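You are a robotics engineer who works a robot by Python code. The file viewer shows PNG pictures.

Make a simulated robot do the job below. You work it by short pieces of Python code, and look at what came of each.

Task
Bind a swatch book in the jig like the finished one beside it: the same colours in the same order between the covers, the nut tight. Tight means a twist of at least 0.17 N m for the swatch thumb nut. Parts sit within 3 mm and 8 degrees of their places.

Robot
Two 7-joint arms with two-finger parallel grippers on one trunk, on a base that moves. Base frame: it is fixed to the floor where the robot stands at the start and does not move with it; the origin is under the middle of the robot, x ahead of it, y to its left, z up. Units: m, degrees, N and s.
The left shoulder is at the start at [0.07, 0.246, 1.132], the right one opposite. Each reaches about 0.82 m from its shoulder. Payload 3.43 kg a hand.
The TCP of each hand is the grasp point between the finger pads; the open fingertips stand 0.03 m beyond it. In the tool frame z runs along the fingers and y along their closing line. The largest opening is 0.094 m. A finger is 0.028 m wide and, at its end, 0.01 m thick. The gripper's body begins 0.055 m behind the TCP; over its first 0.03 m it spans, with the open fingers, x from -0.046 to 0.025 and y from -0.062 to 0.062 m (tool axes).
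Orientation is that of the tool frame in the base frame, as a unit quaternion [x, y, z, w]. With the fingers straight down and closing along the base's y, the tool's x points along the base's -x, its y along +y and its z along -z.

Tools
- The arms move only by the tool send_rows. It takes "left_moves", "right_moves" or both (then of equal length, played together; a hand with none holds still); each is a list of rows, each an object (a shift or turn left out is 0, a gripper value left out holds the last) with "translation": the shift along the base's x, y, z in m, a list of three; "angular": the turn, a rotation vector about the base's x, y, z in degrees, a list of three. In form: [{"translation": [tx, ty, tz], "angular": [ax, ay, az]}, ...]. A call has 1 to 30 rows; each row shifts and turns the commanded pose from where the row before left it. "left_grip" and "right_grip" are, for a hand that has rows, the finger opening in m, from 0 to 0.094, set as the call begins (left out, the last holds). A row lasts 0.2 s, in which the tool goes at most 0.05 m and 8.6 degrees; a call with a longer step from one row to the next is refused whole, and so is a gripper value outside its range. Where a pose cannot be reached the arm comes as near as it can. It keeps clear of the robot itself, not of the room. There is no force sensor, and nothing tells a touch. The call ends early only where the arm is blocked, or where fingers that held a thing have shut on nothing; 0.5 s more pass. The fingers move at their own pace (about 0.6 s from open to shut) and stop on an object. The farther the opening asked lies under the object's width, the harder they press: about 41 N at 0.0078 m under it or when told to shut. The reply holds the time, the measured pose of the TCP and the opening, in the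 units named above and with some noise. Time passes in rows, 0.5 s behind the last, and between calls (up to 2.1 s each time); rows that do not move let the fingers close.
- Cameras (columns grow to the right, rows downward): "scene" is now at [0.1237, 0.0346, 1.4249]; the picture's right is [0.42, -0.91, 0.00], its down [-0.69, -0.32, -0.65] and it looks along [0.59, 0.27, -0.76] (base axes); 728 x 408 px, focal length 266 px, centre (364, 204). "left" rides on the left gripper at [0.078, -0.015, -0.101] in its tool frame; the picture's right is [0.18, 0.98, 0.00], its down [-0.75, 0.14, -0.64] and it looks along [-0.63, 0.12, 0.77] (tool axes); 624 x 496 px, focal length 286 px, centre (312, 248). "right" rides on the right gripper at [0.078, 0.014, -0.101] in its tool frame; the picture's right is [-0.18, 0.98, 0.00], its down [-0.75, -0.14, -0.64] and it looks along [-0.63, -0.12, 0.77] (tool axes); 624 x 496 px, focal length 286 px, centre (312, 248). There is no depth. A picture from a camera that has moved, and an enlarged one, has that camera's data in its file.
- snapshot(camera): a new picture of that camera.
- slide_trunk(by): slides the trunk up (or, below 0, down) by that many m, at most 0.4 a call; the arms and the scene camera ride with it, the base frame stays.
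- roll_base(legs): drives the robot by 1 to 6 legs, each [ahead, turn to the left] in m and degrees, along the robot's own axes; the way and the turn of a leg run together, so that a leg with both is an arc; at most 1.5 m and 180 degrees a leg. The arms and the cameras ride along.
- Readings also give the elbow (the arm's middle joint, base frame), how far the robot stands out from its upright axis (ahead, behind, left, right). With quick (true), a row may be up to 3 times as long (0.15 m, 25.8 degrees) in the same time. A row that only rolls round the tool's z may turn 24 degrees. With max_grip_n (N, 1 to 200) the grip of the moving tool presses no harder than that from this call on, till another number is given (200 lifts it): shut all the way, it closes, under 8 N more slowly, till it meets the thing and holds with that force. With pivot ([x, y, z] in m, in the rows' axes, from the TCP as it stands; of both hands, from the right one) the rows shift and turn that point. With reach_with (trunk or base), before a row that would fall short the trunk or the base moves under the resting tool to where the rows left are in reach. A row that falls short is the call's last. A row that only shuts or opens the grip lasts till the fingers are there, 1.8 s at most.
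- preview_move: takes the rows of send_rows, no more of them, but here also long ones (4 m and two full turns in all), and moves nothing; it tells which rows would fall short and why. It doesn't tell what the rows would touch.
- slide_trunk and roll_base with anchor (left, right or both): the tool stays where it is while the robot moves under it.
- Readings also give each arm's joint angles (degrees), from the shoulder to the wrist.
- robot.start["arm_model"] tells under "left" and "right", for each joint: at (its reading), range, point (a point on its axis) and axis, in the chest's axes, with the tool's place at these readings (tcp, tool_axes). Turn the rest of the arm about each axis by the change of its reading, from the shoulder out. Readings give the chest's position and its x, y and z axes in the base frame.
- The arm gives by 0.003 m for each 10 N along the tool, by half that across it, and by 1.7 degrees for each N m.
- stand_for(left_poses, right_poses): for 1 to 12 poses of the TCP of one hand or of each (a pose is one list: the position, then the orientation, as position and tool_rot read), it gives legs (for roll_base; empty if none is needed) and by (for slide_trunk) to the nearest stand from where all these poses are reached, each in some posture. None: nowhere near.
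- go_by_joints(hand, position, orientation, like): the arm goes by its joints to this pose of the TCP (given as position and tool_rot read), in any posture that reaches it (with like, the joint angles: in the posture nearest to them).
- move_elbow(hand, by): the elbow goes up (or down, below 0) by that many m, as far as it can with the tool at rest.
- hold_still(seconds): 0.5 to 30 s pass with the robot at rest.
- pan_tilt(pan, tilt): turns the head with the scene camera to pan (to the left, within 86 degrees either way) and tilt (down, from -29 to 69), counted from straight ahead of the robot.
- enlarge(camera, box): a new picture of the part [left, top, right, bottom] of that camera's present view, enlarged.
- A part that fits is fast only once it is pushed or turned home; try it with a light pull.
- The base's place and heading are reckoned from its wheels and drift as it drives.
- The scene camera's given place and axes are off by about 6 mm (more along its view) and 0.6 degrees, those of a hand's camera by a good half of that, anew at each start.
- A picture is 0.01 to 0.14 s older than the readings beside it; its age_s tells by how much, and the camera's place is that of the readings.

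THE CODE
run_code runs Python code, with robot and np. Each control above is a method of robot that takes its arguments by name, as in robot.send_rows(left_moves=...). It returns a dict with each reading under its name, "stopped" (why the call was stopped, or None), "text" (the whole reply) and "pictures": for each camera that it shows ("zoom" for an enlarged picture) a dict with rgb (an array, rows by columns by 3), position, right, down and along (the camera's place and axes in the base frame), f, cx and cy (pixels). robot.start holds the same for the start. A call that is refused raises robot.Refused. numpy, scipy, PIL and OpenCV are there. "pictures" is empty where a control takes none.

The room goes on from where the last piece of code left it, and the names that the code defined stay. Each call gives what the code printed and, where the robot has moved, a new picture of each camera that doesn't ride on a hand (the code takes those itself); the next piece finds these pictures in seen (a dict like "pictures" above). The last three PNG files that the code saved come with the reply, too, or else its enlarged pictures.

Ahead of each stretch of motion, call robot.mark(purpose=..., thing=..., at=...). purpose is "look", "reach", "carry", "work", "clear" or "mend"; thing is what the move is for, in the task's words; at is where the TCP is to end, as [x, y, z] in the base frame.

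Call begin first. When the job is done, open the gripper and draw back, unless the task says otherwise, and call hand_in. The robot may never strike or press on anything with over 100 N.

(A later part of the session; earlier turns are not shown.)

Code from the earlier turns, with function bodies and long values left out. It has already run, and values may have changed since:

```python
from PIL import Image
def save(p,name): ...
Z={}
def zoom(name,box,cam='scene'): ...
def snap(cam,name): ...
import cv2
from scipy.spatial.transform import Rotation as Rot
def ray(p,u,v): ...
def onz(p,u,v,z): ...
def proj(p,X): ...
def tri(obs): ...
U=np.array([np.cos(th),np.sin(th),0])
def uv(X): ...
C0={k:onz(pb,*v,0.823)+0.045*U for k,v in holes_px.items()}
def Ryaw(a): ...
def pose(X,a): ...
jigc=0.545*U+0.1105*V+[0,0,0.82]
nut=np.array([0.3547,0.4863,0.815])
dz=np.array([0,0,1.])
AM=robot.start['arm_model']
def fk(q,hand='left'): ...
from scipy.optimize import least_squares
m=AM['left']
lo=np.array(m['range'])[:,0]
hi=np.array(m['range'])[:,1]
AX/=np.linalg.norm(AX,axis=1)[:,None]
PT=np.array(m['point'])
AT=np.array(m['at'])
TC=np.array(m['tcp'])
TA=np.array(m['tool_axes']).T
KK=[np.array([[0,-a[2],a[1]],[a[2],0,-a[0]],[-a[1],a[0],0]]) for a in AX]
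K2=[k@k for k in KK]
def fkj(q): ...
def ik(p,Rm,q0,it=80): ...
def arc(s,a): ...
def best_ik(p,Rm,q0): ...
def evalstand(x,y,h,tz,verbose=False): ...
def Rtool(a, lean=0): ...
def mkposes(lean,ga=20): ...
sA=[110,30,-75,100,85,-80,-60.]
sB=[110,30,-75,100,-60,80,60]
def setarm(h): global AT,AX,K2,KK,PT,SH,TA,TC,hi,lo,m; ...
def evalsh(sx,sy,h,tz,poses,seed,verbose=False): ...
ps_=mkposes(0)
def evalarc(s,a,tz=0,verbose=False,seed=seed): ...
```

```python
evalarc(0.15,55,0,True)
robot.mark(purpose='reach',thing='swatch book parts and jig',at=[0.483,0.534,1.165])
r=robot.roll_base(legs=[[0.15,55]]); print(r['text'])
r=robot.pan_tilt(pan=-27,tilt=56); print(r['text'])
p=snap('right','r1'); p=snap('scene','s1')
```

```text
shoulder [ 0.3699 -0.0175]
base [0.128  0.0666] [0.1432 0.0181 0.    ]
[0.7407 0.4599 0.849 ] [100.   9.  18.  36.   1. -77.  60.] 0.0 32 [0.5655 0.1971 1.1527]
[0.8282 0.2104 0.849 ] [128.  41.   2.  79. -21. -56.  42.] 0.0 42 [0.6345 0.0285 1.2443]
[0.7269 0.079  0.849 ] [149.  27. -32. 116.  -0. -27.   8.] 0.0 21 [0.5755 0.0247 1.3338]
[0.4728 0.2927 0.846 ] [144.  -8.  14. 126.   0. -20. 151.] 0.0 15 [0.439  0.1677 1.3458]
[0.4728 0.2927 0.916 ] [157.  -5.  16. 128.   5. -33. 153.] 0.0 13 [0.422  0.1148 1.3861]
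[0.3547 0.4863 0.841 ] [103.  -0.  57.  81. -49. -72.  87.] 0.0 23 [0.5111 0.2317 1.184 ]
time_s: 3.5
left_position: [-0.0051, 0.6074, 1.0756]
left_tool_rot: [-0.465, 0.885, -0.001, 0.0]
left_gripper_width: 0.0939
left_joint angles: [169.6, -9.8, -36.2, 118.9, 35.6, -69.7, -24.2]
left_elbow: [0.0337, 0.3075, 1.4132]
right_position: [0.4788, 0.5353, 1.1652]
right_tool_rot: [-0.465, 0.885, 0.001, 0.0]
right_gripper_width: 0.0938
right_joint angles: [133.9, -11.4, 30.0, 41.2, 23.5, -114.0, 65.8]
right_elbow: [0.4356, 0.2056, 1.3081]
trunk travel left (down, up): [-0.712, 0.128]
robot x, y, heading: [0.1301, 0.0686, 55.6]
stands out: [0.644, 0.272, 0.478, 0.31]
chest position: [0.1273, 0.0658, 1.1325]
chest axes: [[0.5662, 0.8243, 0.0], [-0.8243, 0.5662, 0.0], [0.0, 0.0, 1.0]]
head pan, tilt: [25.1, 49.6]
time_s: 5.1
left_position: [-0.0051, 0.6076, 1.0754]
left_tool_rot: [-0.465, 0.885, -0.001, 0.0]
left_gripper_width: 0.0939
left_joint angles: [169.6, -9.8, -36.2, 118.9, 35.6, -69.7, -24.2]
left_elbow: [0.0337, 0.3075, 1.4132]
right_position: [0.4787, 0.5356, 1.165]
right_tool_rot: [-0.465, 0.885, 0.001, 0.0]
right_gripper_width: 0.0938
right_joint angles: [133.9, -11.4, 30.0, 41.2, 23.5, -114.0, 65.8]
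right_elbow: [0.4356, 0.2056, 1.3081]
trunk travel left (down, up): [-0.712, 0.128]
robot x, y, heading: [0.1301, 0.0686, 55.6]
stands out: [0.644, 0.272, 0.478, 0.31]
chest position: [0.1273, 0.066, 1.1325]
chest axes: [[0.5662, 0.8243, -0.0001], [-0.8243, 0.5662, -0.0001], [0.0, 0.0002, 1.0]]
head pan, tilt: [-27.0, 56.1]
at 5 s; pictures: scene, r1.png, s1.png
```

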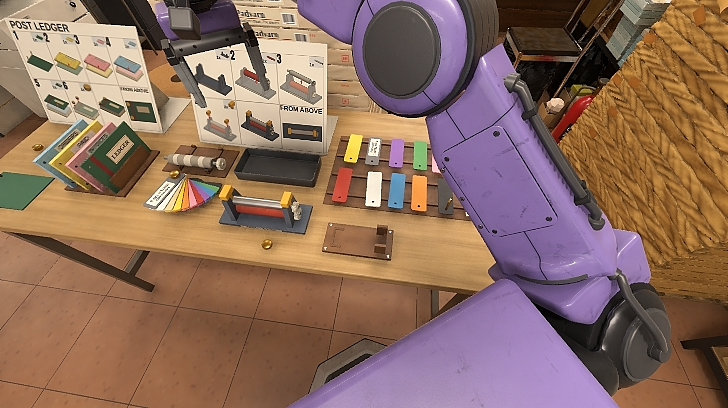

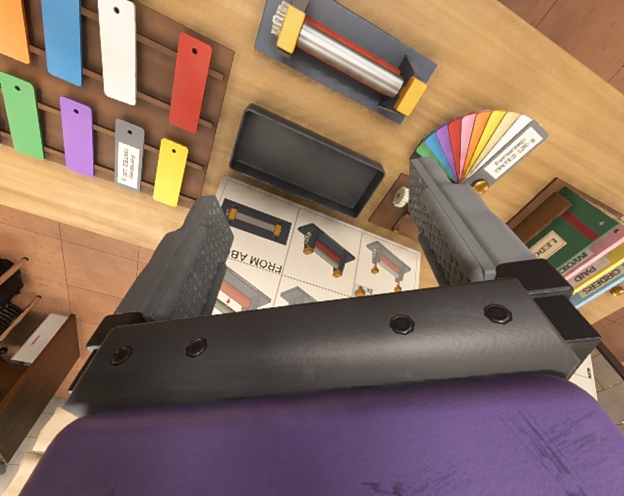

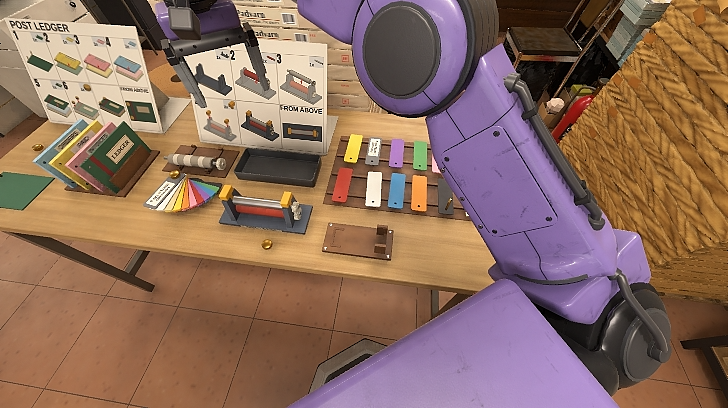

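```python
RD={}
def zoom(name,box,cam='scene',sv=True):
    r=robot.enlarge(camera=cam,box=[int(b) for b in box]); p=r['pictures']['zoom']; p['cam']=cam; p['rd']={k:v for k,v in r.items() if k not in('pictures',)}; Z[name]=p
    if sv: save(p,name+'.png')
    return p
a=zoom('s1_nutA',[246,232,289,256],sv=False); b=zoom('s1_nutB',[16,135,59,159],sv=False); c=zoom('s1_nutF',[153,163,196,187],sv=False); d=zoom('s1_left',[0,110,180,211],sv=False)
print(a['rd'])
Image.fromarray(np.vstack([np.hstack([a['rgb'],b['rgb']]),np.hstack([c['rgb'],d['rgb']])])).save('m.png')
zoom('s1_card',[5,15,165,135]); p=zoom('r1_fan',[410,95,555,210],'right'); print({k:v for k,v in p.items() if k!='rgb'})
```

```text
{'stopped': None, 'text': '16.00 times; it has an f, cx and cy of its own', '16.00 times; it has an f, cx and cy of its own': ''}
{'position': array([0.4219, 0.4795, 1.2661]), 'right': array([-0.7073,  0.707 , -0.0007]), 'down': array([0.5419, 0.5427, 0.6418]), 'along': array([ 0.4541,  0.4534, -0.767 ]), 'f': 1229.5, 'cx': -421.7, 'cy': 659.0, 'age_s': 0.043, 'cam': 'right', 'rd': {'stopped': None, 'text': '4.30 times; it has an f, cx and cy of its own', '4.30 times; it has an f, cx and cy of its own': ''}}
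at 5 s; pictures: m.png, s1_card.png, r1_fan.png
```

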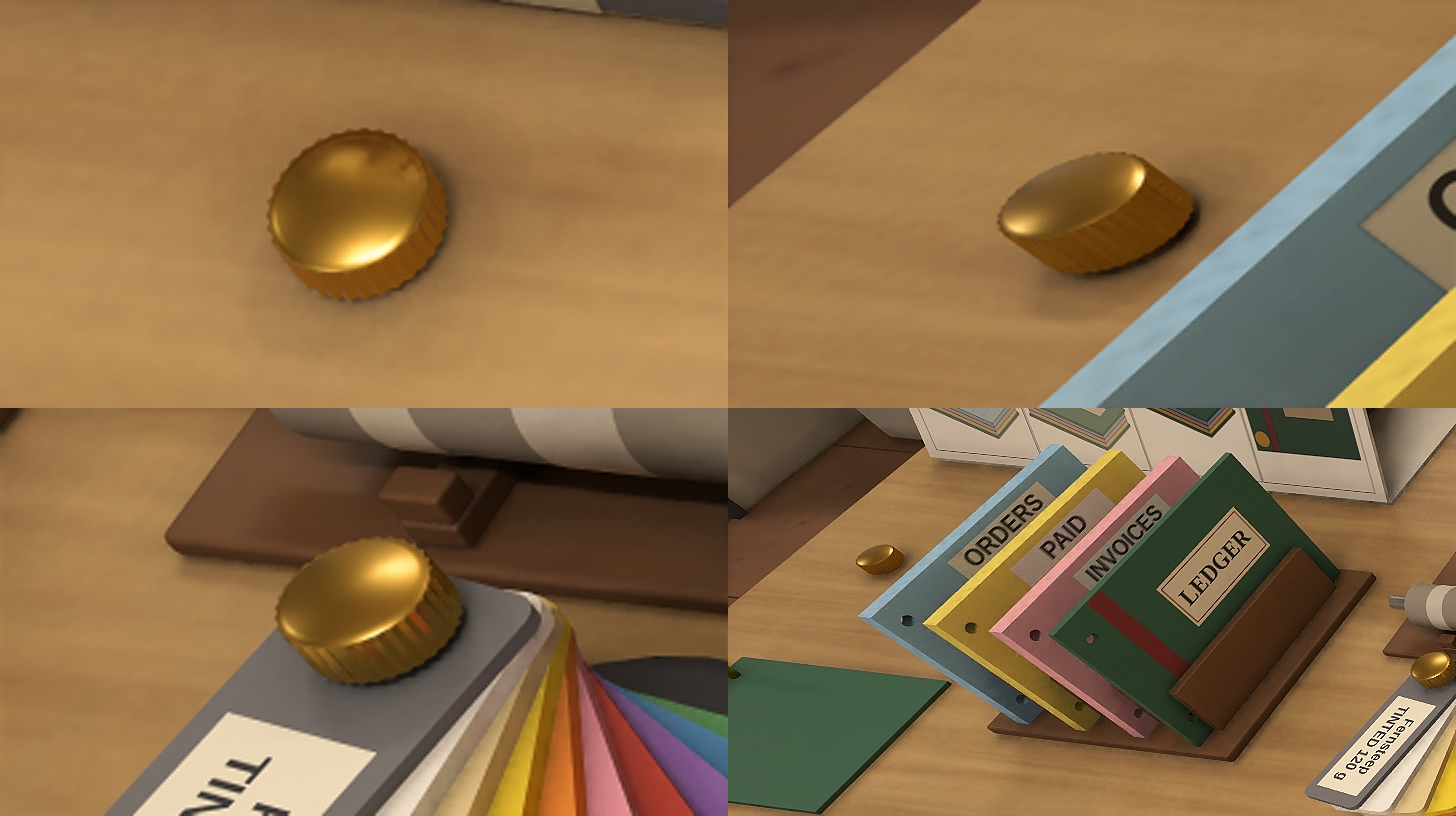

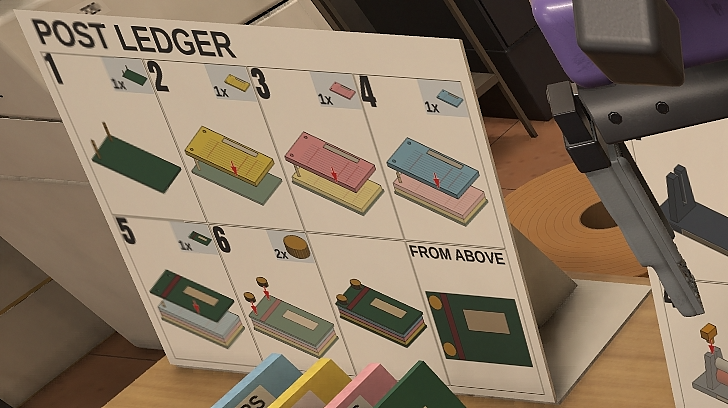

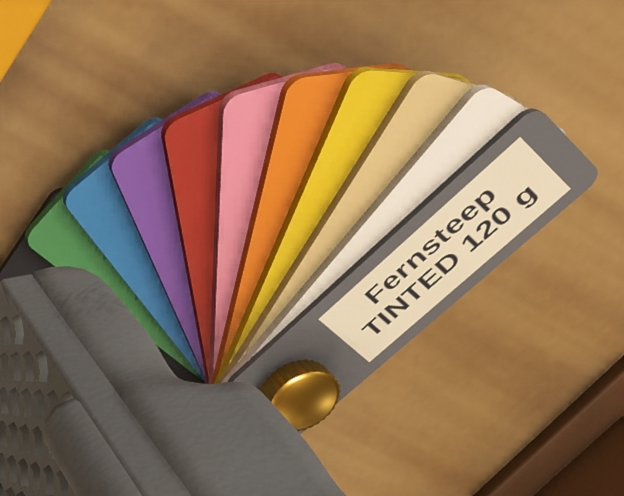

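```python
def circ(p,pts,z):
    X=np.array([onz(p,*q,z)[:2] for q in pts]); A=np.c_[2*X,np.ones(len(X))]; s=np.linalg.lstsq(A,(X**2).sum(1),rcond=None)[0]
    return s[:2],2*np.sqrt(s[2]+s[:2]@s[:2])
print('A',circ(a,[(267,212),(295,155),(362,128),(415,150),(430,190),(400,250),(340,272),(285,252)],0.817))
print('B',circ(b,[(270,222),(310,178),(385,152),(420,175),(390,215),(310,247)],0.819))
Xf=tri([(c,352,184),(Z['r1_fan'],305,400)]);print(Xf)
print('F',circ(c,[(275,205),(305,155),(385,128),(431,165),(400,213),(325,240)],Xf[0][2]))
zoom('s1_jig',[315,215,405,266]); zoom('s1_rack',[315,130,470,218])
f1=zoom('r1_fL',[160,185,264,268],'right',False); f2=zoom('r1_fR',[385,145,489,228],'right',False)
Image.fromarray(np.hstack([f1['rgb'],f2['rgb']])).save('m.png')
zoom('r1_rack',[0,0,270,215],'right',False)
```

```text
A (array([0.3563, 0.4896]), np.float64(0.024544828188788583))
B (array([0.2705, 1.3495]), np.float64(0.025474874958821194))
(array([0.387 , 0.8144, 0.8676]), [0.0007, 0.0007])
F (array([0.3868, 0.8153]), np.float64(0.024536508336359748))
at 5 s; pictures: s1_jig.png, s1_rack.png, m.png
```

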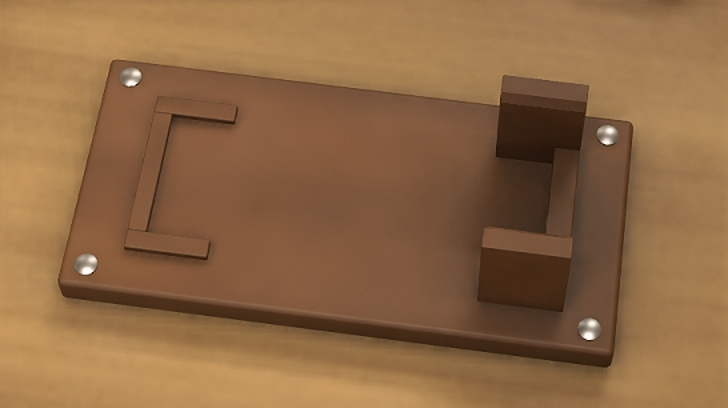

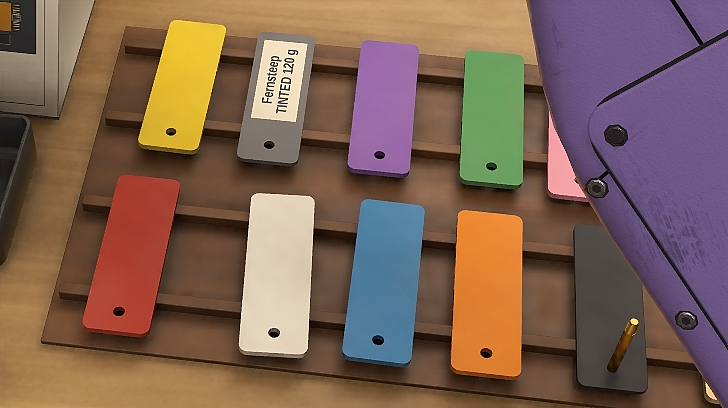

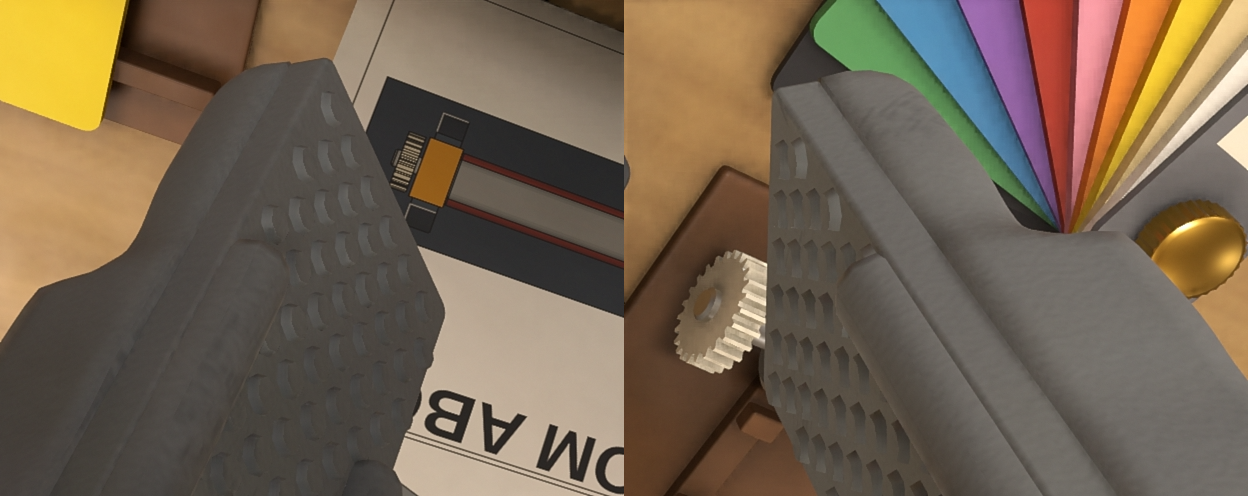

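```python
last=r if 'right_position' in r else None
LOG=[]
def rd(r):
    return np.array(r['right_position']),Rot.from_quat(r['right_tool_rot'])
cmd_p,cmd_R=rd(last)
def yawof(R_): 
    x=R_.apply([-1,0,0]); return np.degrees(np.arctan2(x[1],x[0]))
def rows_path(fn,vmax=0.045,wmax=8.0,nmin=1,ease=0.5):
    for n in range(nmin,200):
        t=np.linspace(0,1,n+1); s=(1-ease)*t+ease*(3*t*t-2*t**3)
        P_=[fn(x) for x in s]
        d=[(P_[i+1][0]-P_[i][0],(P_[i+1][1]*P_[i][1].inv()).as_rotvec(degrees=True)) for i in range(n)]
        if max(np.linalg.norm(a) for a,b in d)<=vmax and max(np.linalg.norm(b) for a,b in d)<=wmax: break
    return [{'translation':[float(x) for x in a],'angular':[float(x) for x in b]} for a,b in d]
def line(p0,R0_,p1,R1_,**k):
    w=(R1_*R0_.inv()).as_rotvec(); p0=np.array(p0);p1=np.array(p1)
    return rows_path(lambda s:(p0+(p1-p0)*s,Rot.from_rotvec(w*s)*R0_),**k)
def send(rows,grip=None,quiet=False,**k):
    global cmd_p,cmd_R,last
    for i in range(0,len(rows),30):
        part=rows[i:i+30]; kw=dict(right_moves=part,**k)
        if grip is not None and i==0: kw['right_grip']=float(grip)
        r=robot.send_rows(**kw); last=r
        for w in part:
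            cmd_p=cmd_p+np.array(w.get('translation',[0,0,0])); cmd_R=Rot.from_rotvec(w.get('angular',[0,0,0]),degrees=True)*cmd_R
        LOG.append((cmd_p.copy(),cmd_R,{k_:v for k_,v in r.items() if k_!='pictures'}))
        if r['stopped']: print('STOPPED',r['text']); raise RuntimeError('stopped')
    if not quiet: status()
    return r
def status():
    p,R_=rd(last); print('t',last['time_s'],'p',p,'err mm',((p-cmd_p)*1000).round(2),'rot err',(R_*cmd_R.inv()).as_rotvec(degrees=True).round(2),'w',last['right_gripper_width'],'q',last['right_joint angles'],'chest z',last['chest position'][2])
def goto(p,yaw,grip=None,**k):
    return send(line(cmd_p,cmd_R,p,Ryaw(yaw),**k),grip)
def preview(wps):
    rows=[];p,R_=cmd_p,cmd_R
    for p1,y in wps:
        R1=Ryaw(y); rows.append({'translation':[float(x) for x in np.array(p1)-p],'angular':[float(x) for x in (R1*R_.inv()).as_rotvec(degrees=True)]}); p,R_=np.array(p1),R1
    print(robot.preview_move(right_moves=rows)['text'])
preview([([0.60,0.31,1.02],35),([0.70,0.146,0.92],20),([0.70,0.146,0.848],20),([0.70,0.146,0.92],20),(jigc+0.1*dz,-70),(jigc+0.026*dz,-70),(jigc+0.1*dz,-70),(C0['yellow']+0.06*dz,20),(C0['yellow']+0.025*dz,20),(jigc+0.1*dz,-70),(jigc+0.026*dz,-70)])
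# fingertip corners in the tool frame with the nominal camera
p0,R0_=rd(last)
for f,px,y in [(f1,(329,59),-0.0469),(f1,(444,311),-0.0469),(f2,(152,90),0.0469),(f2,(137,368),0.0469)]:
    o,d=ray(f,*px); o=R0_.inv().apply(o-p0); d=R0_.inv().apply(d); print(o,o+d*(y-o[1])/d[1])
```

```text
every row is in reach
[ 0.0783  0.0151 -0.1011] [ 0.0161 -0.0469  0.0275]
[ 0.0783  0.0151 -0.1011] [-0.0115 -0.0469  0.0277]
[ 0.0783  0.0151 -0.1011] [0.0226 0.0469 0.0158]
[ 0.0783  0.0151 -0.1011] [-0.0015  0.0469  0.0171]
at 5 s; pictures: scene
```

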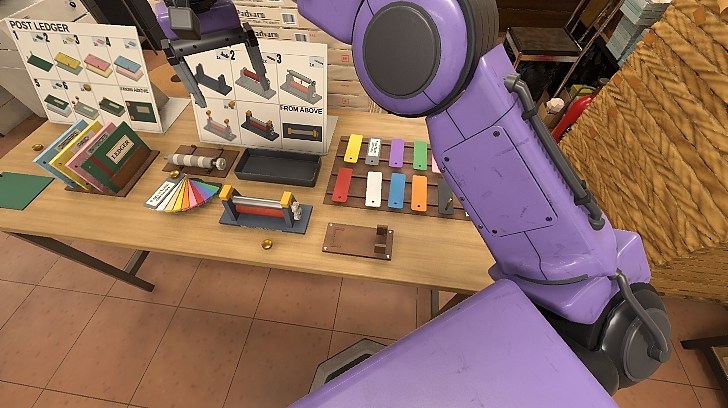

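```python
VIEWS={}
def view(name):
    r=robot.snapshot(camera='right'); p=r['pictures']['right']; p['cam']='right'; p['tool']=rd(last); p['cmd']=(cmd_p.copy(),cmd_R); p['w']=last['right_gripper_width']; VIEWS[name]=p; Z[name]=p; save(p,name+'.png'); return p
Z['r1']['tool']=rd(last); VIEWS['r1']=Z['r1']
robot.mark(purpose='reach',thing='black back cover with the post',at=[0.70,0.146,0.85])
goto([0.60,0.32,1.03],36,grip=0.058)
p=view('r2')
for k,(X) in C0.items(): print(k,proj(p,X).round())
```

```text
t 7.1 p [0.5992 0.3202 1.03  ] err mm [-0.8  0.2  0. ] rot err [0.07 0.14 0.25] w 0.058 q [160.0, 13.6, 8.6, 107.8, -1.4, -64.8, 51.7] chest z 1.1327
yellow [359. 253.]
grey [313. 248.]
purple [262. 246.]
green [210. 243.]
pink [168. 237.]
red [390. 153.]
white [307. 143.]
blue [250. 141.]
orange [191. 136.]
black [120. 128.]
tan [ 48. 123.]
at 7 s; pictures: scene, r2.png
```

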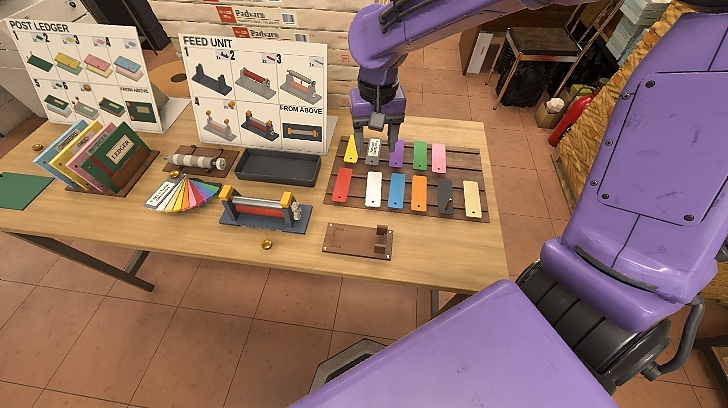

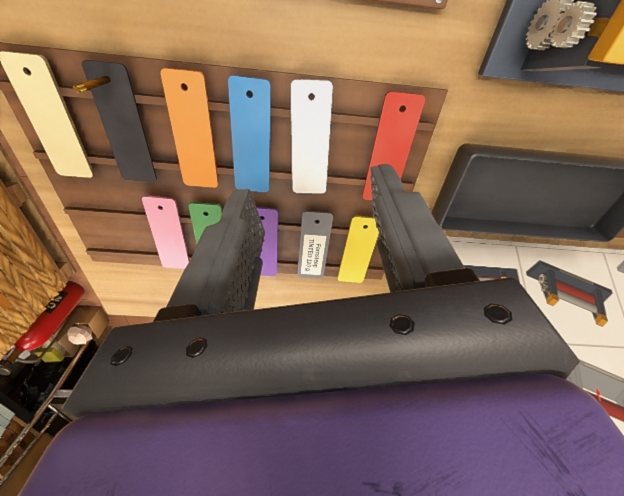

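```python
from scipy.ndimage import map_coordinates, gaussian_filter
def zat(name,base,X=None,px=None,w=104,sv=False):
    cam=base.get('cam','right'); H,W=base['rgb'].shape[:2]; h=w*H/W
    c=proj(base,X) if px is None else px
    l=int(np.clip(c[0]-w/2,0,W-w)); t=int(np.clip(c[1]-h/2,0,H-h))
    p=zoom(name,[l,t,l+w,int(t+round(h))],cam,sv); p['base']=base; return p
def tonorm(p,px): px=np.array(px,float); return (px-[p['cx'],p['cy']])/p['f']
H0={k:v-0.045*U for k,v in C0.items()}
p=VIEWS['r2']; tiles=[]
for k in C0:
    z_=zat('r2_'+k,p,H0[k]); 
    tiles.append(cv2.resize(z_['rgb'],(312,248)))
tiles.append(tiles[0]*0)
Image.fromarray(np.vstack([np.hstack(tiles[i:i+4]) for i in (0,4,8)])).save('t.png')
f3=zat('r2_fL',p,px=(245,215)); f4=zat('r2_fR',p,px=(385,195))
Image.fromarray(np.hstack([f3['rgb'],f4['rgb']])).save('m.png')
zoom('r2_rackA',[0,35,230,218],'right',False);zoom('r2_rackB',[210,40,440,223],'right',False);zoom('r2_rackC',[130,120,390,327],'right',False)
zoom('s2_rack',[320,128,495,226])
```

```text
at 7 s; pictures: t.png, m.png, s2_rack.png
```

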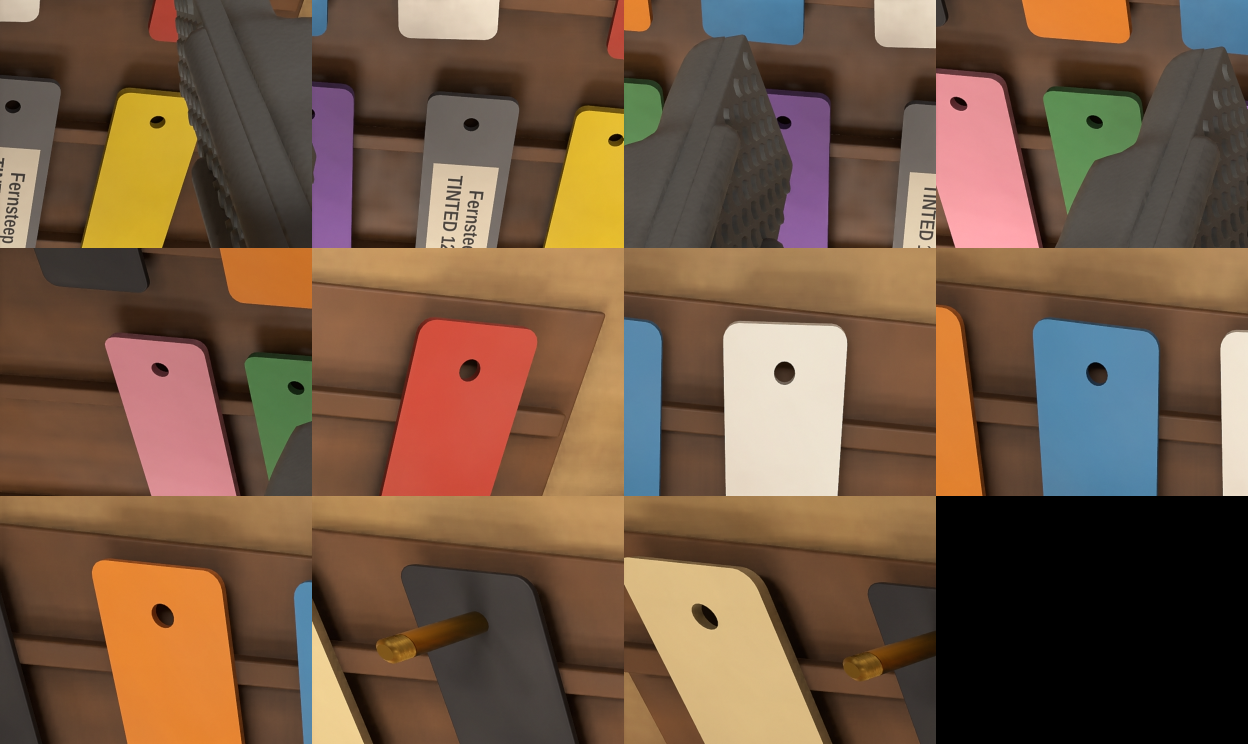

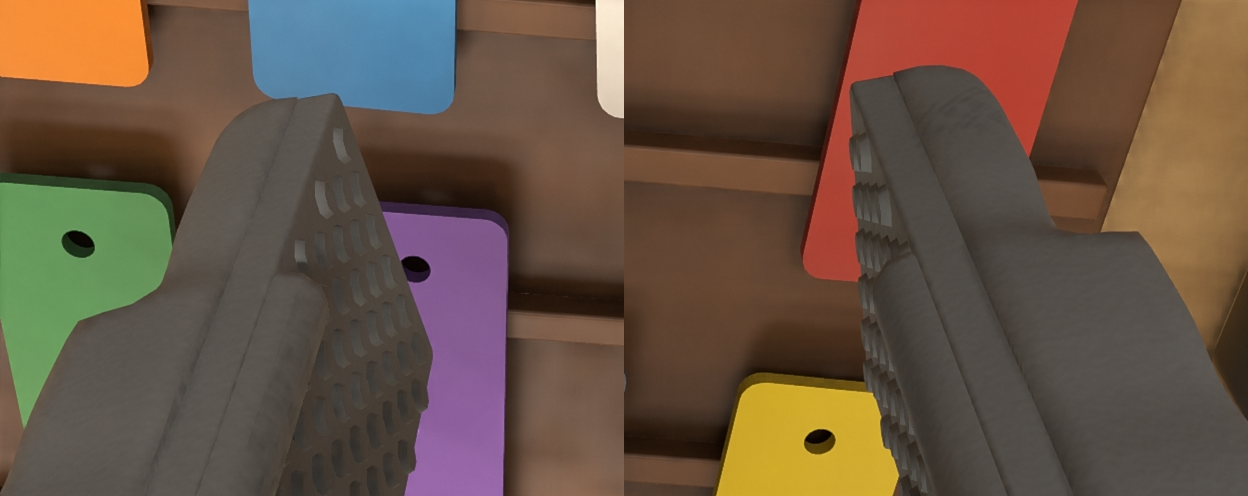

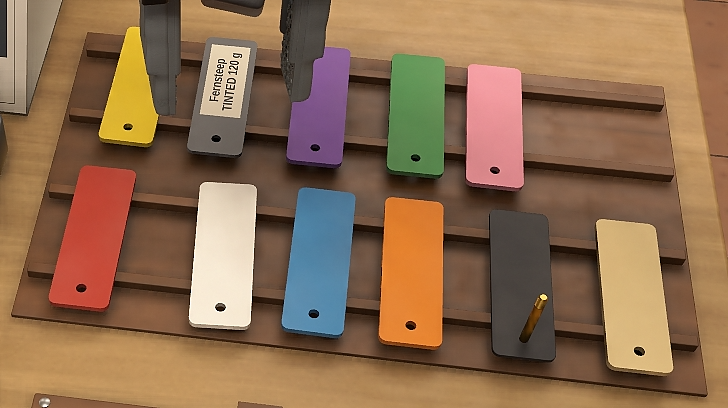

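```python
goto([0.701,0.148,0.925],20.3)
p=view('r3'); tiles=[]
for k in ['tan','black','orange','blue','white','pink','green','purple']:
    c=proj(p,H0[k]); print(k,c)
    z_=zat('r3_'+k,p,H0[k]); tiles.append(cv2.resize(z_['rgb'],(312,248)))
Image.fromarray(np.vstack([np.hstack(tiles[i:i+4]) for i in (0,4)])).save('t.png')
zat('r3_blackall',p,C0['black'],w=260,sv=True); zat('r3_tanall',p,C0['tan'],w=260); zat('r3_orangeall',p,C0['orange'],w=260); zat('r3_blueall',p,C0['blue'],w=260)
```

```text
t 9.0 p [0.7012 0.147  0.9253] err mm [ 0.2 -1.   0.3] rot err [-0.17  0.32  0.21] w 0.058 q [162.7, 27.3, -21.5, 118.9, -17.7, -44.0, 40.4] chest z 1.1321
tan [189.969  105.8115]
black [297.162   80.2335]
orange [415.5405  58.4489]
blue [527.9477  33.3715]
white [650.3344   0.7641]
pink [346.8468 249.5021]
green [408.6562 244.4045]
purple [491.8742 232.0205]
at 9 s; pictures: scene, r3.png, t.png, r3_blackall.png
```

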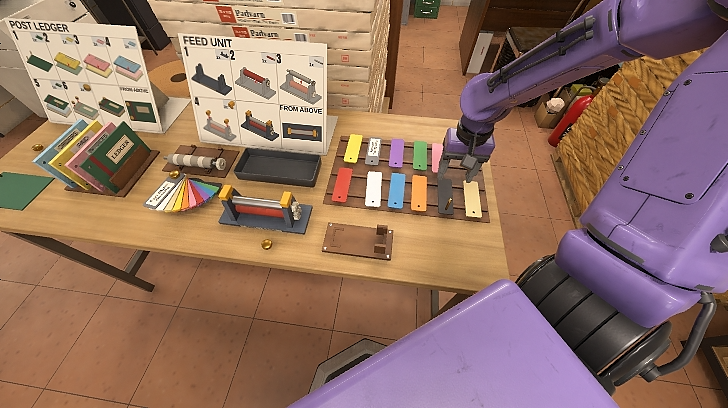

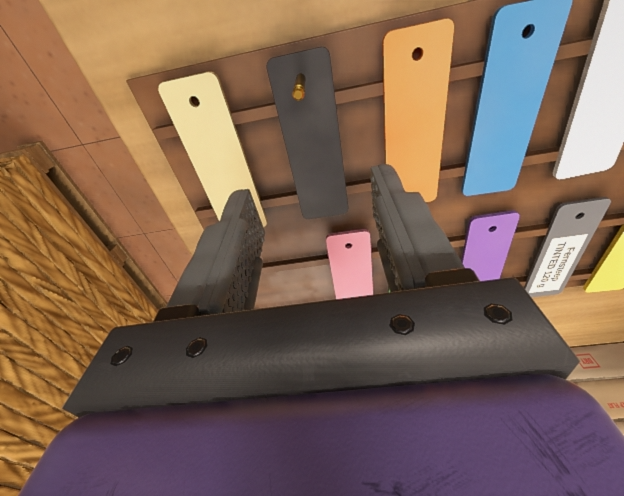

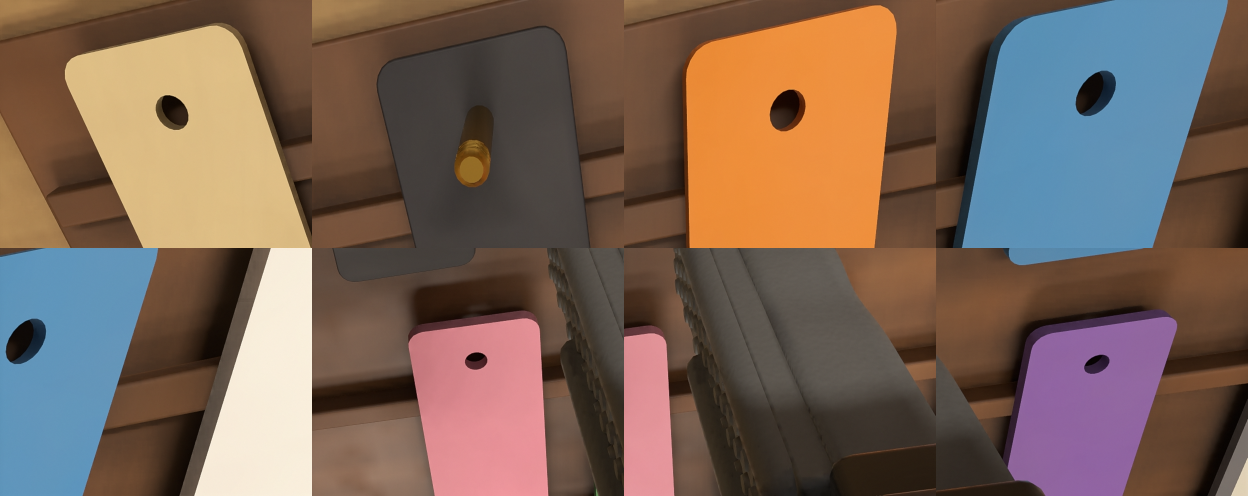

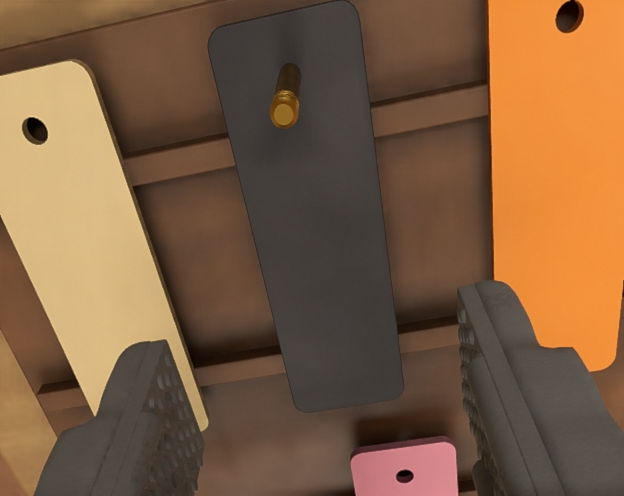

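```python
def camR(p): 
    M=np.stack([p['right'],p['down'],p['along']],1); u,s,vt=np.linalg.svd(M); return u@vt
Z['right0']['tool']=rd(robot.start)
for n in ['right0','r1','r2','r3']:
    p=Z[n]; tp,tR=p['tool']; print(n,tR.inv().apply(p['position']-tp),(tR.inv()*Rot.from_matrix(camR(p))).as_rotvec(degrees=True))
for n in Z:
    if n.startswith('r3') or n.startswith('r2'): print(n,Z[n]['position'],Z[n]['right'],Z[n]['along'],Z[n]['f'],Z[n]['cx'],Z[n]['cy'])
def findhole(p,X,rad=0.0035,dbg=False):
    # rectify a patch on the plane z=X[2], find the hole's top rim
    s=0.00005; n=200; g=(np.arange(2*n+1)-n)*s
    gx,gy=np.meshgrid(g,g); P_=np.stack([X[0]+gx,X[1]+gy,np.full_like(gx,X[2])],-1); q=proj(p,P_)
    im=np.stack([map_coordinates(p['rgb'][...,c].astype(float),[q[...,1]-0.5,q[...,0]-0.5],order=1,mode='nearest') for c in range(3)],-1)
    gr=gaussian_filter(im.mean(-1),1)
    k=gaussian_filter(gr,30)[100:-100,100:-100]; cy,cx=np.array(np.unravel_index(k.argmin(),k.shape))+100.
    for it in range(3):
        pts=[]
        for a in np.linspace(0,2*np.pi,72,endpoint=False):
            rr=np.arange(rad*1.45/s,rad*0.55/s,-0.5); v=map_coordinates(gr,[cy+rr*np.sin(a),cx+rr*np.cos(a)],order=1,mode='nearest')
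            top=np.median(v[:20]); i=np.argmax(v<top*0.85)
            if i==0: continue
            low=v[i:i+30].min(); j=np.argmax(v<(top+low)/2); pts.append((cx+rr[j]*np.cos(a),cy+rr[j]*np.sin(a)))
        pts=np.array(pts)
        so=least_squares(lambda x:np.hypot(*(pts-x[:2]).T)-x[2],[cx,cy,rad/s],loss='soft_l1',f_scale=1); cx,cy,r_=so.x
    Xc=np.array([X[0]+(cx-n)*s,X[1]+(cy-n)*s,X[2]])
    return proj(p,Xc),Xc,r_*s,np.median(np.abs(so.fun))*s
OBS=[]
for v,ks in [('r1',['red','white','yellow','grey','purple','green']),('r2',['yellow','grey','green','pink','red','white','blue','orange','tan']),('r3',['tan','orange','blue','pink','purple'])]:
    for k in ks:
        p=Z['r1_rack'] if v=='r1' else Z[v+'_'+k]
        px,Xc,r_,e=findhole(p,H0[k]); px,Xc,r_,e=findhole(p,Xc); print(v,k,px.round(1),Xc,round(r_*2000,2),round(e*1000,3)); OBS.append((v,k,p,px))
```

```text
right0 [ 0.0772  0.0135 -0.1004] [-29.1836 -34.8807  96.092 ]
r1 [ 0.0783  0.0151 -0.1011] [-28.8433 -34.8922  95.8343]
r2 [ 0.0772  0.0135 -0.1006] [-28.8002 -35.0016  96.1068]
r3 [ 0.0773  0.015  -0.1003] [-28.9792 -34.922   96.0719]
r2 [0.5292 0.2853 1.1307] [-0.4311  0.9023 -0.0003] [ 0.5777  0.2759 -0.7682] 285.7 312.0 248.0
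r2_yellow [0.5292 0.2853 1.1307] [-0.4311  0.9023 -0.0003] [ 0.5777  0.2759 -0.7682] 1707.3 -4.7 370.5
r2_grey [0.5292 0.2853 1.1307] [-0.4311  0.9023 -0.0003] [ 0.5777  0.2759 -0.7682] 1707.3 288.1 406.4
r2_purple [0.5292 0.2853 1.1307] [-0.4311  0.9023 -0.0003] [ 0.5777  0.2759 -0.7682] 1707.3 616.8 424.3
r2_green [0.5292 0.2853 1.1307] [-0.4311  0.9023 -0.0003] [ 0.5777  0.2759 -0.7682] 1707.3 951.4 448.2
r2_pink [0.5292 0.2853 1.1307] [-0.4311  0.9023 -0.0003] [ 0.5777  0.2759 -0.7682] 1707.3 1226.3 484.0
r2_red [0.5292 0.2853 1.1307] [-0.4311  0.9023 -0.0003] [ 0.5777  0.2759 -0.7682] 1707.3 -225.8 1075.7
r2_white [0.5292 0.2853 1.1307] [-0.4311  0.9023 -0.0003] [ 0.5777  0.2759 -0.7682] 1707.3 324.0 1153.3
r2_blue [0.5292 0.2853 1.1307] [-0.4311  0.9023 -0.0003] [ 0.5777  0.2759 -0.7682] 1707.3 694.5 1171.3
r2_orange [0.5292 0.2853 1.1307] [-0.4311  0.9023 -0.0003] [ 0.5777  0.2759 -0.7682] 1707.3 1088.9 1201.2
r2_black [0.5292 0.2853 1.1307] [-0.4311  0.9023 -0.0003] [ 0.5777  0.2759 -0.7682] 1707.3 1555.0 1260.9
r2_tan [0.5292 0.2853 1.1307] [-0.4311  0.9023 -0.0003] [ 0.5777  0.2759 -0.7682] 1707.3 1864.5 1296.8
r2_fL [0.5292 0.2853 1.1307] [-0.4311  0.9023 -0.0003] [ 0.5777  0.2759 -0.7682] 1707.3 712.4 448.2
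r2_fR [0.5292 0.2853 1.1307] [-0.4311  0.9023 -0.0003] [ 0.5777  0.2759 -0.7682] 1707.3 -124.2 567.7
r2_rackA [0.5292 0.2853 1.1307] [-0.4311  0.9023 -0.0003] [ 0.5777  0.2759 -0.7682] 774.4 845.6 577.3
r2_rackB [0.5292 0.2853 1.1307] [-0.4311  0.9023 -0.0003] [ 0.5777  0.2759 -0.7682] 774.4 276.8 563.8
r2_rackC [0.5292 0.2853 1.1307] [-0.4311  0.9023 -0.0003] [ 0.5777  0.2759 -0.7682] 684.6 436.6 306.7
r3 [0.6241 0.1343 1.0261] [-0.1714  0.9852 -0.002 ] [ 0.6284  0.1078 -0.7704] 285.7 312.0 248.0
r3_tan [0.6241 0.1343 1.0261] [-0.1714  0.9852 -0.002 ] [ 0.6284  0.1078 -0.7704] 1707.3 1047.0 1099.6
r3_black [0.6241 0.1343 1.0261] [-0.1714  0.9852 -0.002 ] [ 0.6284  0.1078 -0.7704] 1707.3 401.6 1254.9
r3_orange [0.6241 0.1343 1.0261] [-0.1714  0.9852 -0.002 ] [ 0.6284  0.1078 -0.7704] 1707.3 -303.5 1380.4
r3_blue [0.6241 0.1343 1.0261] [-0.1714  0.9852 -0.002 ] [ 0.6284  0.1078 -0.7704] 1707.3 -972.8 1482.0
r3_white [0.6241 0.1343 1.0261] [-0.1714  0.9852 -0.002 ] [ 0.6284  0.1078 -0.7704] 1707.3 -1240.5 1482.0
r3_pink [0.6241 0.1343 1.0261] [-0.1714  0.9852 -0.002 ] [ 0.6284  0.1078 -0.7704] 1707.3 108.8 239.0
r3_green [0.6241 0.1343 1.0261] [-0.1714  0.9852 -0.002 ] [ 0.6284  0.1078 -0.7704] 1707.3 -261.7 268.9
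r3_purple [0.6241 0.1343 1.0261] [-0.1714  0.9852 -0.002 ] [ 0.6284  0.1078 -0.7704] 1707.3 -757.7 346.6
r3_blackall [0.6241 0.1343 1.0261] [-0.1714  0.9852 -0.002 ] [ 0.6284  0.1078 -0.7704] 684.6 316.8 481.6
r3_tanall [0.6241 0.1343 1.0261] [-0.1714  0.9852 -0.002 ] [ 0.6284  0.1078 -0.7704] 684.6 542.0 436.1
r3_orangeall [0.6241 0.1343 1.0261] [-0.1714  0.9852 -0.002 ] [ 0.6284  0.1078 -0.7704] 684.6 72.4 520.0
r3_blueall [0.6241 0.1343 1.0261] [-0.1714  0.9852 -0.002 ] [ 0.6284  0.1078 -0.7704] 684.6 -123.6 565.5
r1 red [449.3 118.5] [0.5581 0.4024 0.823 ] 6.69 0.02
r1 white [268.7  23.6] [0.5879 0.3152 0.823 ] 6.64 0.024
r1 yellow [401.2 348.6] [0.6975 0.4469 0.823 ] 6.67 0.039
r1 grey [299.7 305.3] [0.7179 0.3859 0.823 ] 6.67 0.058
r1 purple [175.6 257.1] [0.7436 0.3186 0.823 ] 6.77 0.041
r1 green [ 40.3 203.7] [0.7686 0.2515 0.823 ] 6.67 0.04
r2 yellow [315.3 244.7] [0.6975 0.444  0.823 ] 6.77 0.016
r2 grey [318.7 249.5] [0.7176 0.3826 0.823 ] 6.77 0.016
r2 green [317.2 244.3] [0.7679 0.2493 0.823 ] 6.82 0.016
r2 pink [320.2 243.8] [0.7834 0.1958 0.823 ] 6.81 0.016
r2 red [315.5 245.2] [0.5588 0.3995 0.823 ] 6.83 0.016
r2 white [321.2 250.6] [0.5882 0.3129 0.823 ] 6.81 0.021
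r2 blue [321.9 252.5] [0.6118 0.2578 0.823 ] 6.84 0.02
r2 orange [325.6 240. ] [0.6329 0.1996 0.823 ] 6.84 0.007
r2 tan [161.7 241.5] [0.6824 0.0661 0.823 ] 6.84 0.019
r3 tan [344.3 225.7] [0.6817 0.0665 0.823 ] 6.82 0.013
r3 orange [327.2 221.6] [0.6326 0.1986 0.823 ] 6.8 0.003
r3 blue [319.4 187.5] [0.6117 0.256  0.823 ] 6.8 0.004
r3 pink [328.4 226.3] [0.7815 0.1955 0.823 ] 6.79 0.019
r3 purple [321.7 232.8] [0.7413 0.3144 0.823 ] 6.79 0.019
at 9 s; pictures: none, as the robot has not moved
```

```python
vs=['right0','r1','r2','r3']
tcN=np.mean([Z[n]['tool'][1].inv().apply(Z[n]['position']-Z[n]['tool'][0]) for n in vs],0)
RcN=Rot.concatenate([Z[n]['tool'][1].inv()*Rot.from_matrix(camR(Z[n])) for n in vs]).mean(); print(tcN,RcN.as_matrix().T)
def toolfromcam(p):
    R_=Rot.from_matrix(camR(p))*RcN.inv(); return np.array(p['position'])-R_.apply(tcN),R_
FING=[(f1,(330,58),1,-0.0469),(f1,(445,311),-1,-0.0469),(f2,(150,89),1,0.0469),(f2,(137,368),-1,0.0469),(f3,(337,93),1,-0.029),(f3,(434,355),-1,-0.029),(f4,(226,83),1,0.029)]
def ba(OBS,src='cam',usef=True,sp=0.0003,sr=0.05):
    ks=sorted({o[1] for o in OBS}); vv=sorted({o[0] for o in OBS})
    def unpack(x): return x[:3],x[3:6],x[6],x[7],x[8],x[9:9+2*len(ks)].reshape(-1,2),x[9+2*len(ks):].reshape(-1,6)
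    def res(x):
        dt,dr,z,xn,dl,xy,dv=unpack(x); tc=tcN+dt; Rc=Rot.from_rotvec(dr)*RcN; out=[]
        for v,k,p,px in OBS:
            tp,tR=toolfromcam(VIEWS[v]) if src=='cam' else VIEWS[v]['tool']
            d=dv[vv.index(v)]; tp=tp+d[:3]; tR=Rot.from_rotvec(d[3:])*tR
            Xc=Rc.inv().apply(tR.inv().apply(np.r_[xy[ks.index(k)],z]-tp)-tc)
            out+=list((Xc[:2]/Xc[2]-tonorm(p,px))/0.0003)
        if usef:
          for p,px,sx,y in FING:
            Xc=Rc.inv().apply(np.array([sx*xn,y+np.sign(y)*dl,0.03])-tc); out+=list((Xc[:2]/Xc[2]-tonorm(p,px))/0.002)
        out+=list(dt/0.004)+list(dr/np.radians(0.4))+[(xn-0.0135)/0.002,dl/0.001]+list((dv/[sp,sp,sp,*[np.radians(sr)]*3]).ravel())
        return np.array(out)
    x0=np.r_[np.zeros(6),0.823,0.0135,0,np.array([H0[k][:2] for k in ks]).ravel(),np.zeros(6*len(vv))]
    s=least_squares(res,x0,x_scale=0.001); dt,dr,z,xn,dl,xy,dv=unpack(s.x); sd=np.sqrt(np.diag(np.linalg.inv(s.jac.T@s.jac)))
    print(src,'cost',round(2*s.cost,1),'dt',dt*1000,'dr',np.degrees(dr),'z',round(z,4),'xn',round(xn,4),'dl',round(dl,4)); print('  sd',sd[:3]*1000,np.degrees(sd[3:6]),sd[6]*1000); print('  dv',(dv*[1000,1000,1000,57.3,57.3,57.3]).round(2).tolist()); print('  res',s.fun[:2*len(OBS)+14*usef].round(1))
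    return tcN+dt,Rot.from_rotvec(dr)*RcN,z,dict(zip(ks,xy))
for src in ['cam','rd']:
    ba(OBS,src,False); out=ba(OBS,src,True)
```

```text
[ 0.0775  0.0143 -0.1006] [[-0.184   0.9829  0.0005]
 [-0.7536 -0.1407 -0.6421]
 [-0.631  -0.1185  0.7666]]
cam cost 24.1 dt [-1.0538  2.3846  0.0905] dr [-0.2471  0.182  -0.2802] z 0.8192 xn 0.0135 dl 0.0
  sd [2.9532 2.8486 3.9997] [0.0812 0.0725 0.2495] 4.158168473430095
  dv [[0.18, -0.14, -0.07, 0.0, -0.02, -0.07], [-0.39, 0.36, 0.07, 0.01, 0.04, 0.08], [0.21, -0.22, -0.01, -0.01, -0.01, -0.0]]
  res [-0.1  0.4  0.1  0.3  0.5  0.6 -1.7 -0.8  0.8 -0.4 -0.  -0.3 -0.6 -0.6  1.9  0.9  0.1  0.3  0.3 -0.3 -0.1 -0.4 -0.2 -0.3 -0.3  0.4  0.1  0.3 -0.2 -0.3  0.2
  0.2 -0.1 -0.2  0.1 -0.2 -0.2  0.2 -0.4  0.1]
cam cost 52.6 dt [-3.3977 -1.3566  3.1099] dr [-0.2065  0.1714  0.1341] z 0.8152 xn 0.0134 dl 0.0008
  sd [0.7869 0.225  1.2972] [0.0564 0.068  0.0752] 1.6240738421199976
  dv [[0.4, -0.15, 0.01, -0.0, -0.05, -0.05], [-0.49, 0.47, 0.13, 0.01, 0.04, 0.09], [0.08, -0.32, -0.14, -0.02, -0.0, 0.0]]
  res [-0.2  0.6 -0.   0.3  0.5  0.6 -1.7 -0.8  0.8 -0.4  0.1 -0.3 -0.6 -0.7  1.8  0.9 -0.   0.3  0.5 -0.2  0.  -0.5 -0.1 -0.3 -0.4  0.5  0.1  0.3 -0.3 -0.4  0.3
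  0.3 -0.2 -0.2  0.2 -0.2 -0.3  0.1 -0.4  0.1  0.3 -0.4 -0.1 -1.7 -0.4  0.3  0.9  3.7  0.2 -0.2 -0.8 -2.   0.2  0.1]
rd cost 14.4 dt [-1.7266 -0.9222 -0.0133] dr [-0.1131  0.3385  0.1763] z 0.8186 xn 0.0135 dl 0.0
  sd [2.9709 2.8512 3.9996] [0.0808 0.0725 0.2487] 4.1592218678489825
  dv [[-0.1, 0.07, -0.0, 0.0, -0.0, 0.04], [0.19, -0.15, -0.03, -0.04, 0.0, -0.03], [-0.09, 0.08, 0.03, 0.03, -0.0, -0.01]]
  res [ 0.3 -0.4  0.2  0.1  0.9  0.2 -1.4 -0.7 -0.  -0.2  0.1  0.9 -0.9 -0.3  1.5  0.8 -0.4 -1.   0.3 -0.2 -0.1  0.4 -0.2 -0.1 -0.2  0.   0.3  0.2 -0.4  0.2  0.3
 -0.1 -0.3 -0.2  0.1  0.  -0.2  0.1  0.1  0.2]
rd cost 38.7 dt [-3.8513 -0.9029  3.071 ] dr [-0.0829  0.3247  0.2633] z 0.8148 xn 0.0133 dl 0.0008
  sd [0.7825 0.2261 1.2974] [0.0564 0.068  0.075 ] 1.624332192817522
  dv [[0.08, 0.1, 0.06, 0.01, -0.03, 0.06], [0.16, -0.13, -0.0, -0.04, 0.01, -0.02], [-0.24, 0.02, -0.06, 0.02, 0.01, -0.0]]
  res [ 0.1 -0.3  0.1  0.1  1.   0.3 -1.3 -0.6  0.  -0.2  0.1  0.9 -0.9 -0.4  1.4  0.7 -0.4 -0.9  0.4 -0.2 -0.   0.3 -0.1 -0.1 -0.3  0.1  0.3  0.3 -0.5  0.1  0.3
 -0.1 -0.3 -0.2  0.1 -0.  -0.3  0.1  0.1  0.2  0.3 -0.2 -0.  -1.6 -0.4  0.1  1.1  3.5  0.1 -0.1 -0.8 -2.   0.   0. ]
at 9 s; pictures: none, as the robot has not moved
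```

```python
def crop(p,c,h=30,s=5,marks=(),gain=1.0):
    c=np.round(c).astype(int); im=np.pad(p['rgb'],((h,h),(h,h),(0,0)))[c[1]:c[1]+2*h,c[0]:c[0]+2*h]
    im=cv2.resize(np.clip(im*gain,0,255).astype(np.uint8),None,fx=s,fy=s,interpolation=cv2.INTER_CUBIC).copy()
    for q in marks:
        x,y=(np.array(q)-c+h)*s; cv2.drawMarker(im,(int(x),int(y)),(0,255,0),cv2.MARKER_CROSS,9,1)
    return im
t=[crop(p,px,marks=[px],gain=1.6) for p,px,_,_ in FING]; t.append(t[0]*0)
Image.fromarray(np.vstack([np.hstack(t[:4]),np.hstack(t[4:])])).save('t.png')
zoom('s3_hand',[425,150,495,215])
```

```text
at 9 s; pictures: t.png, s3_hand.png
```

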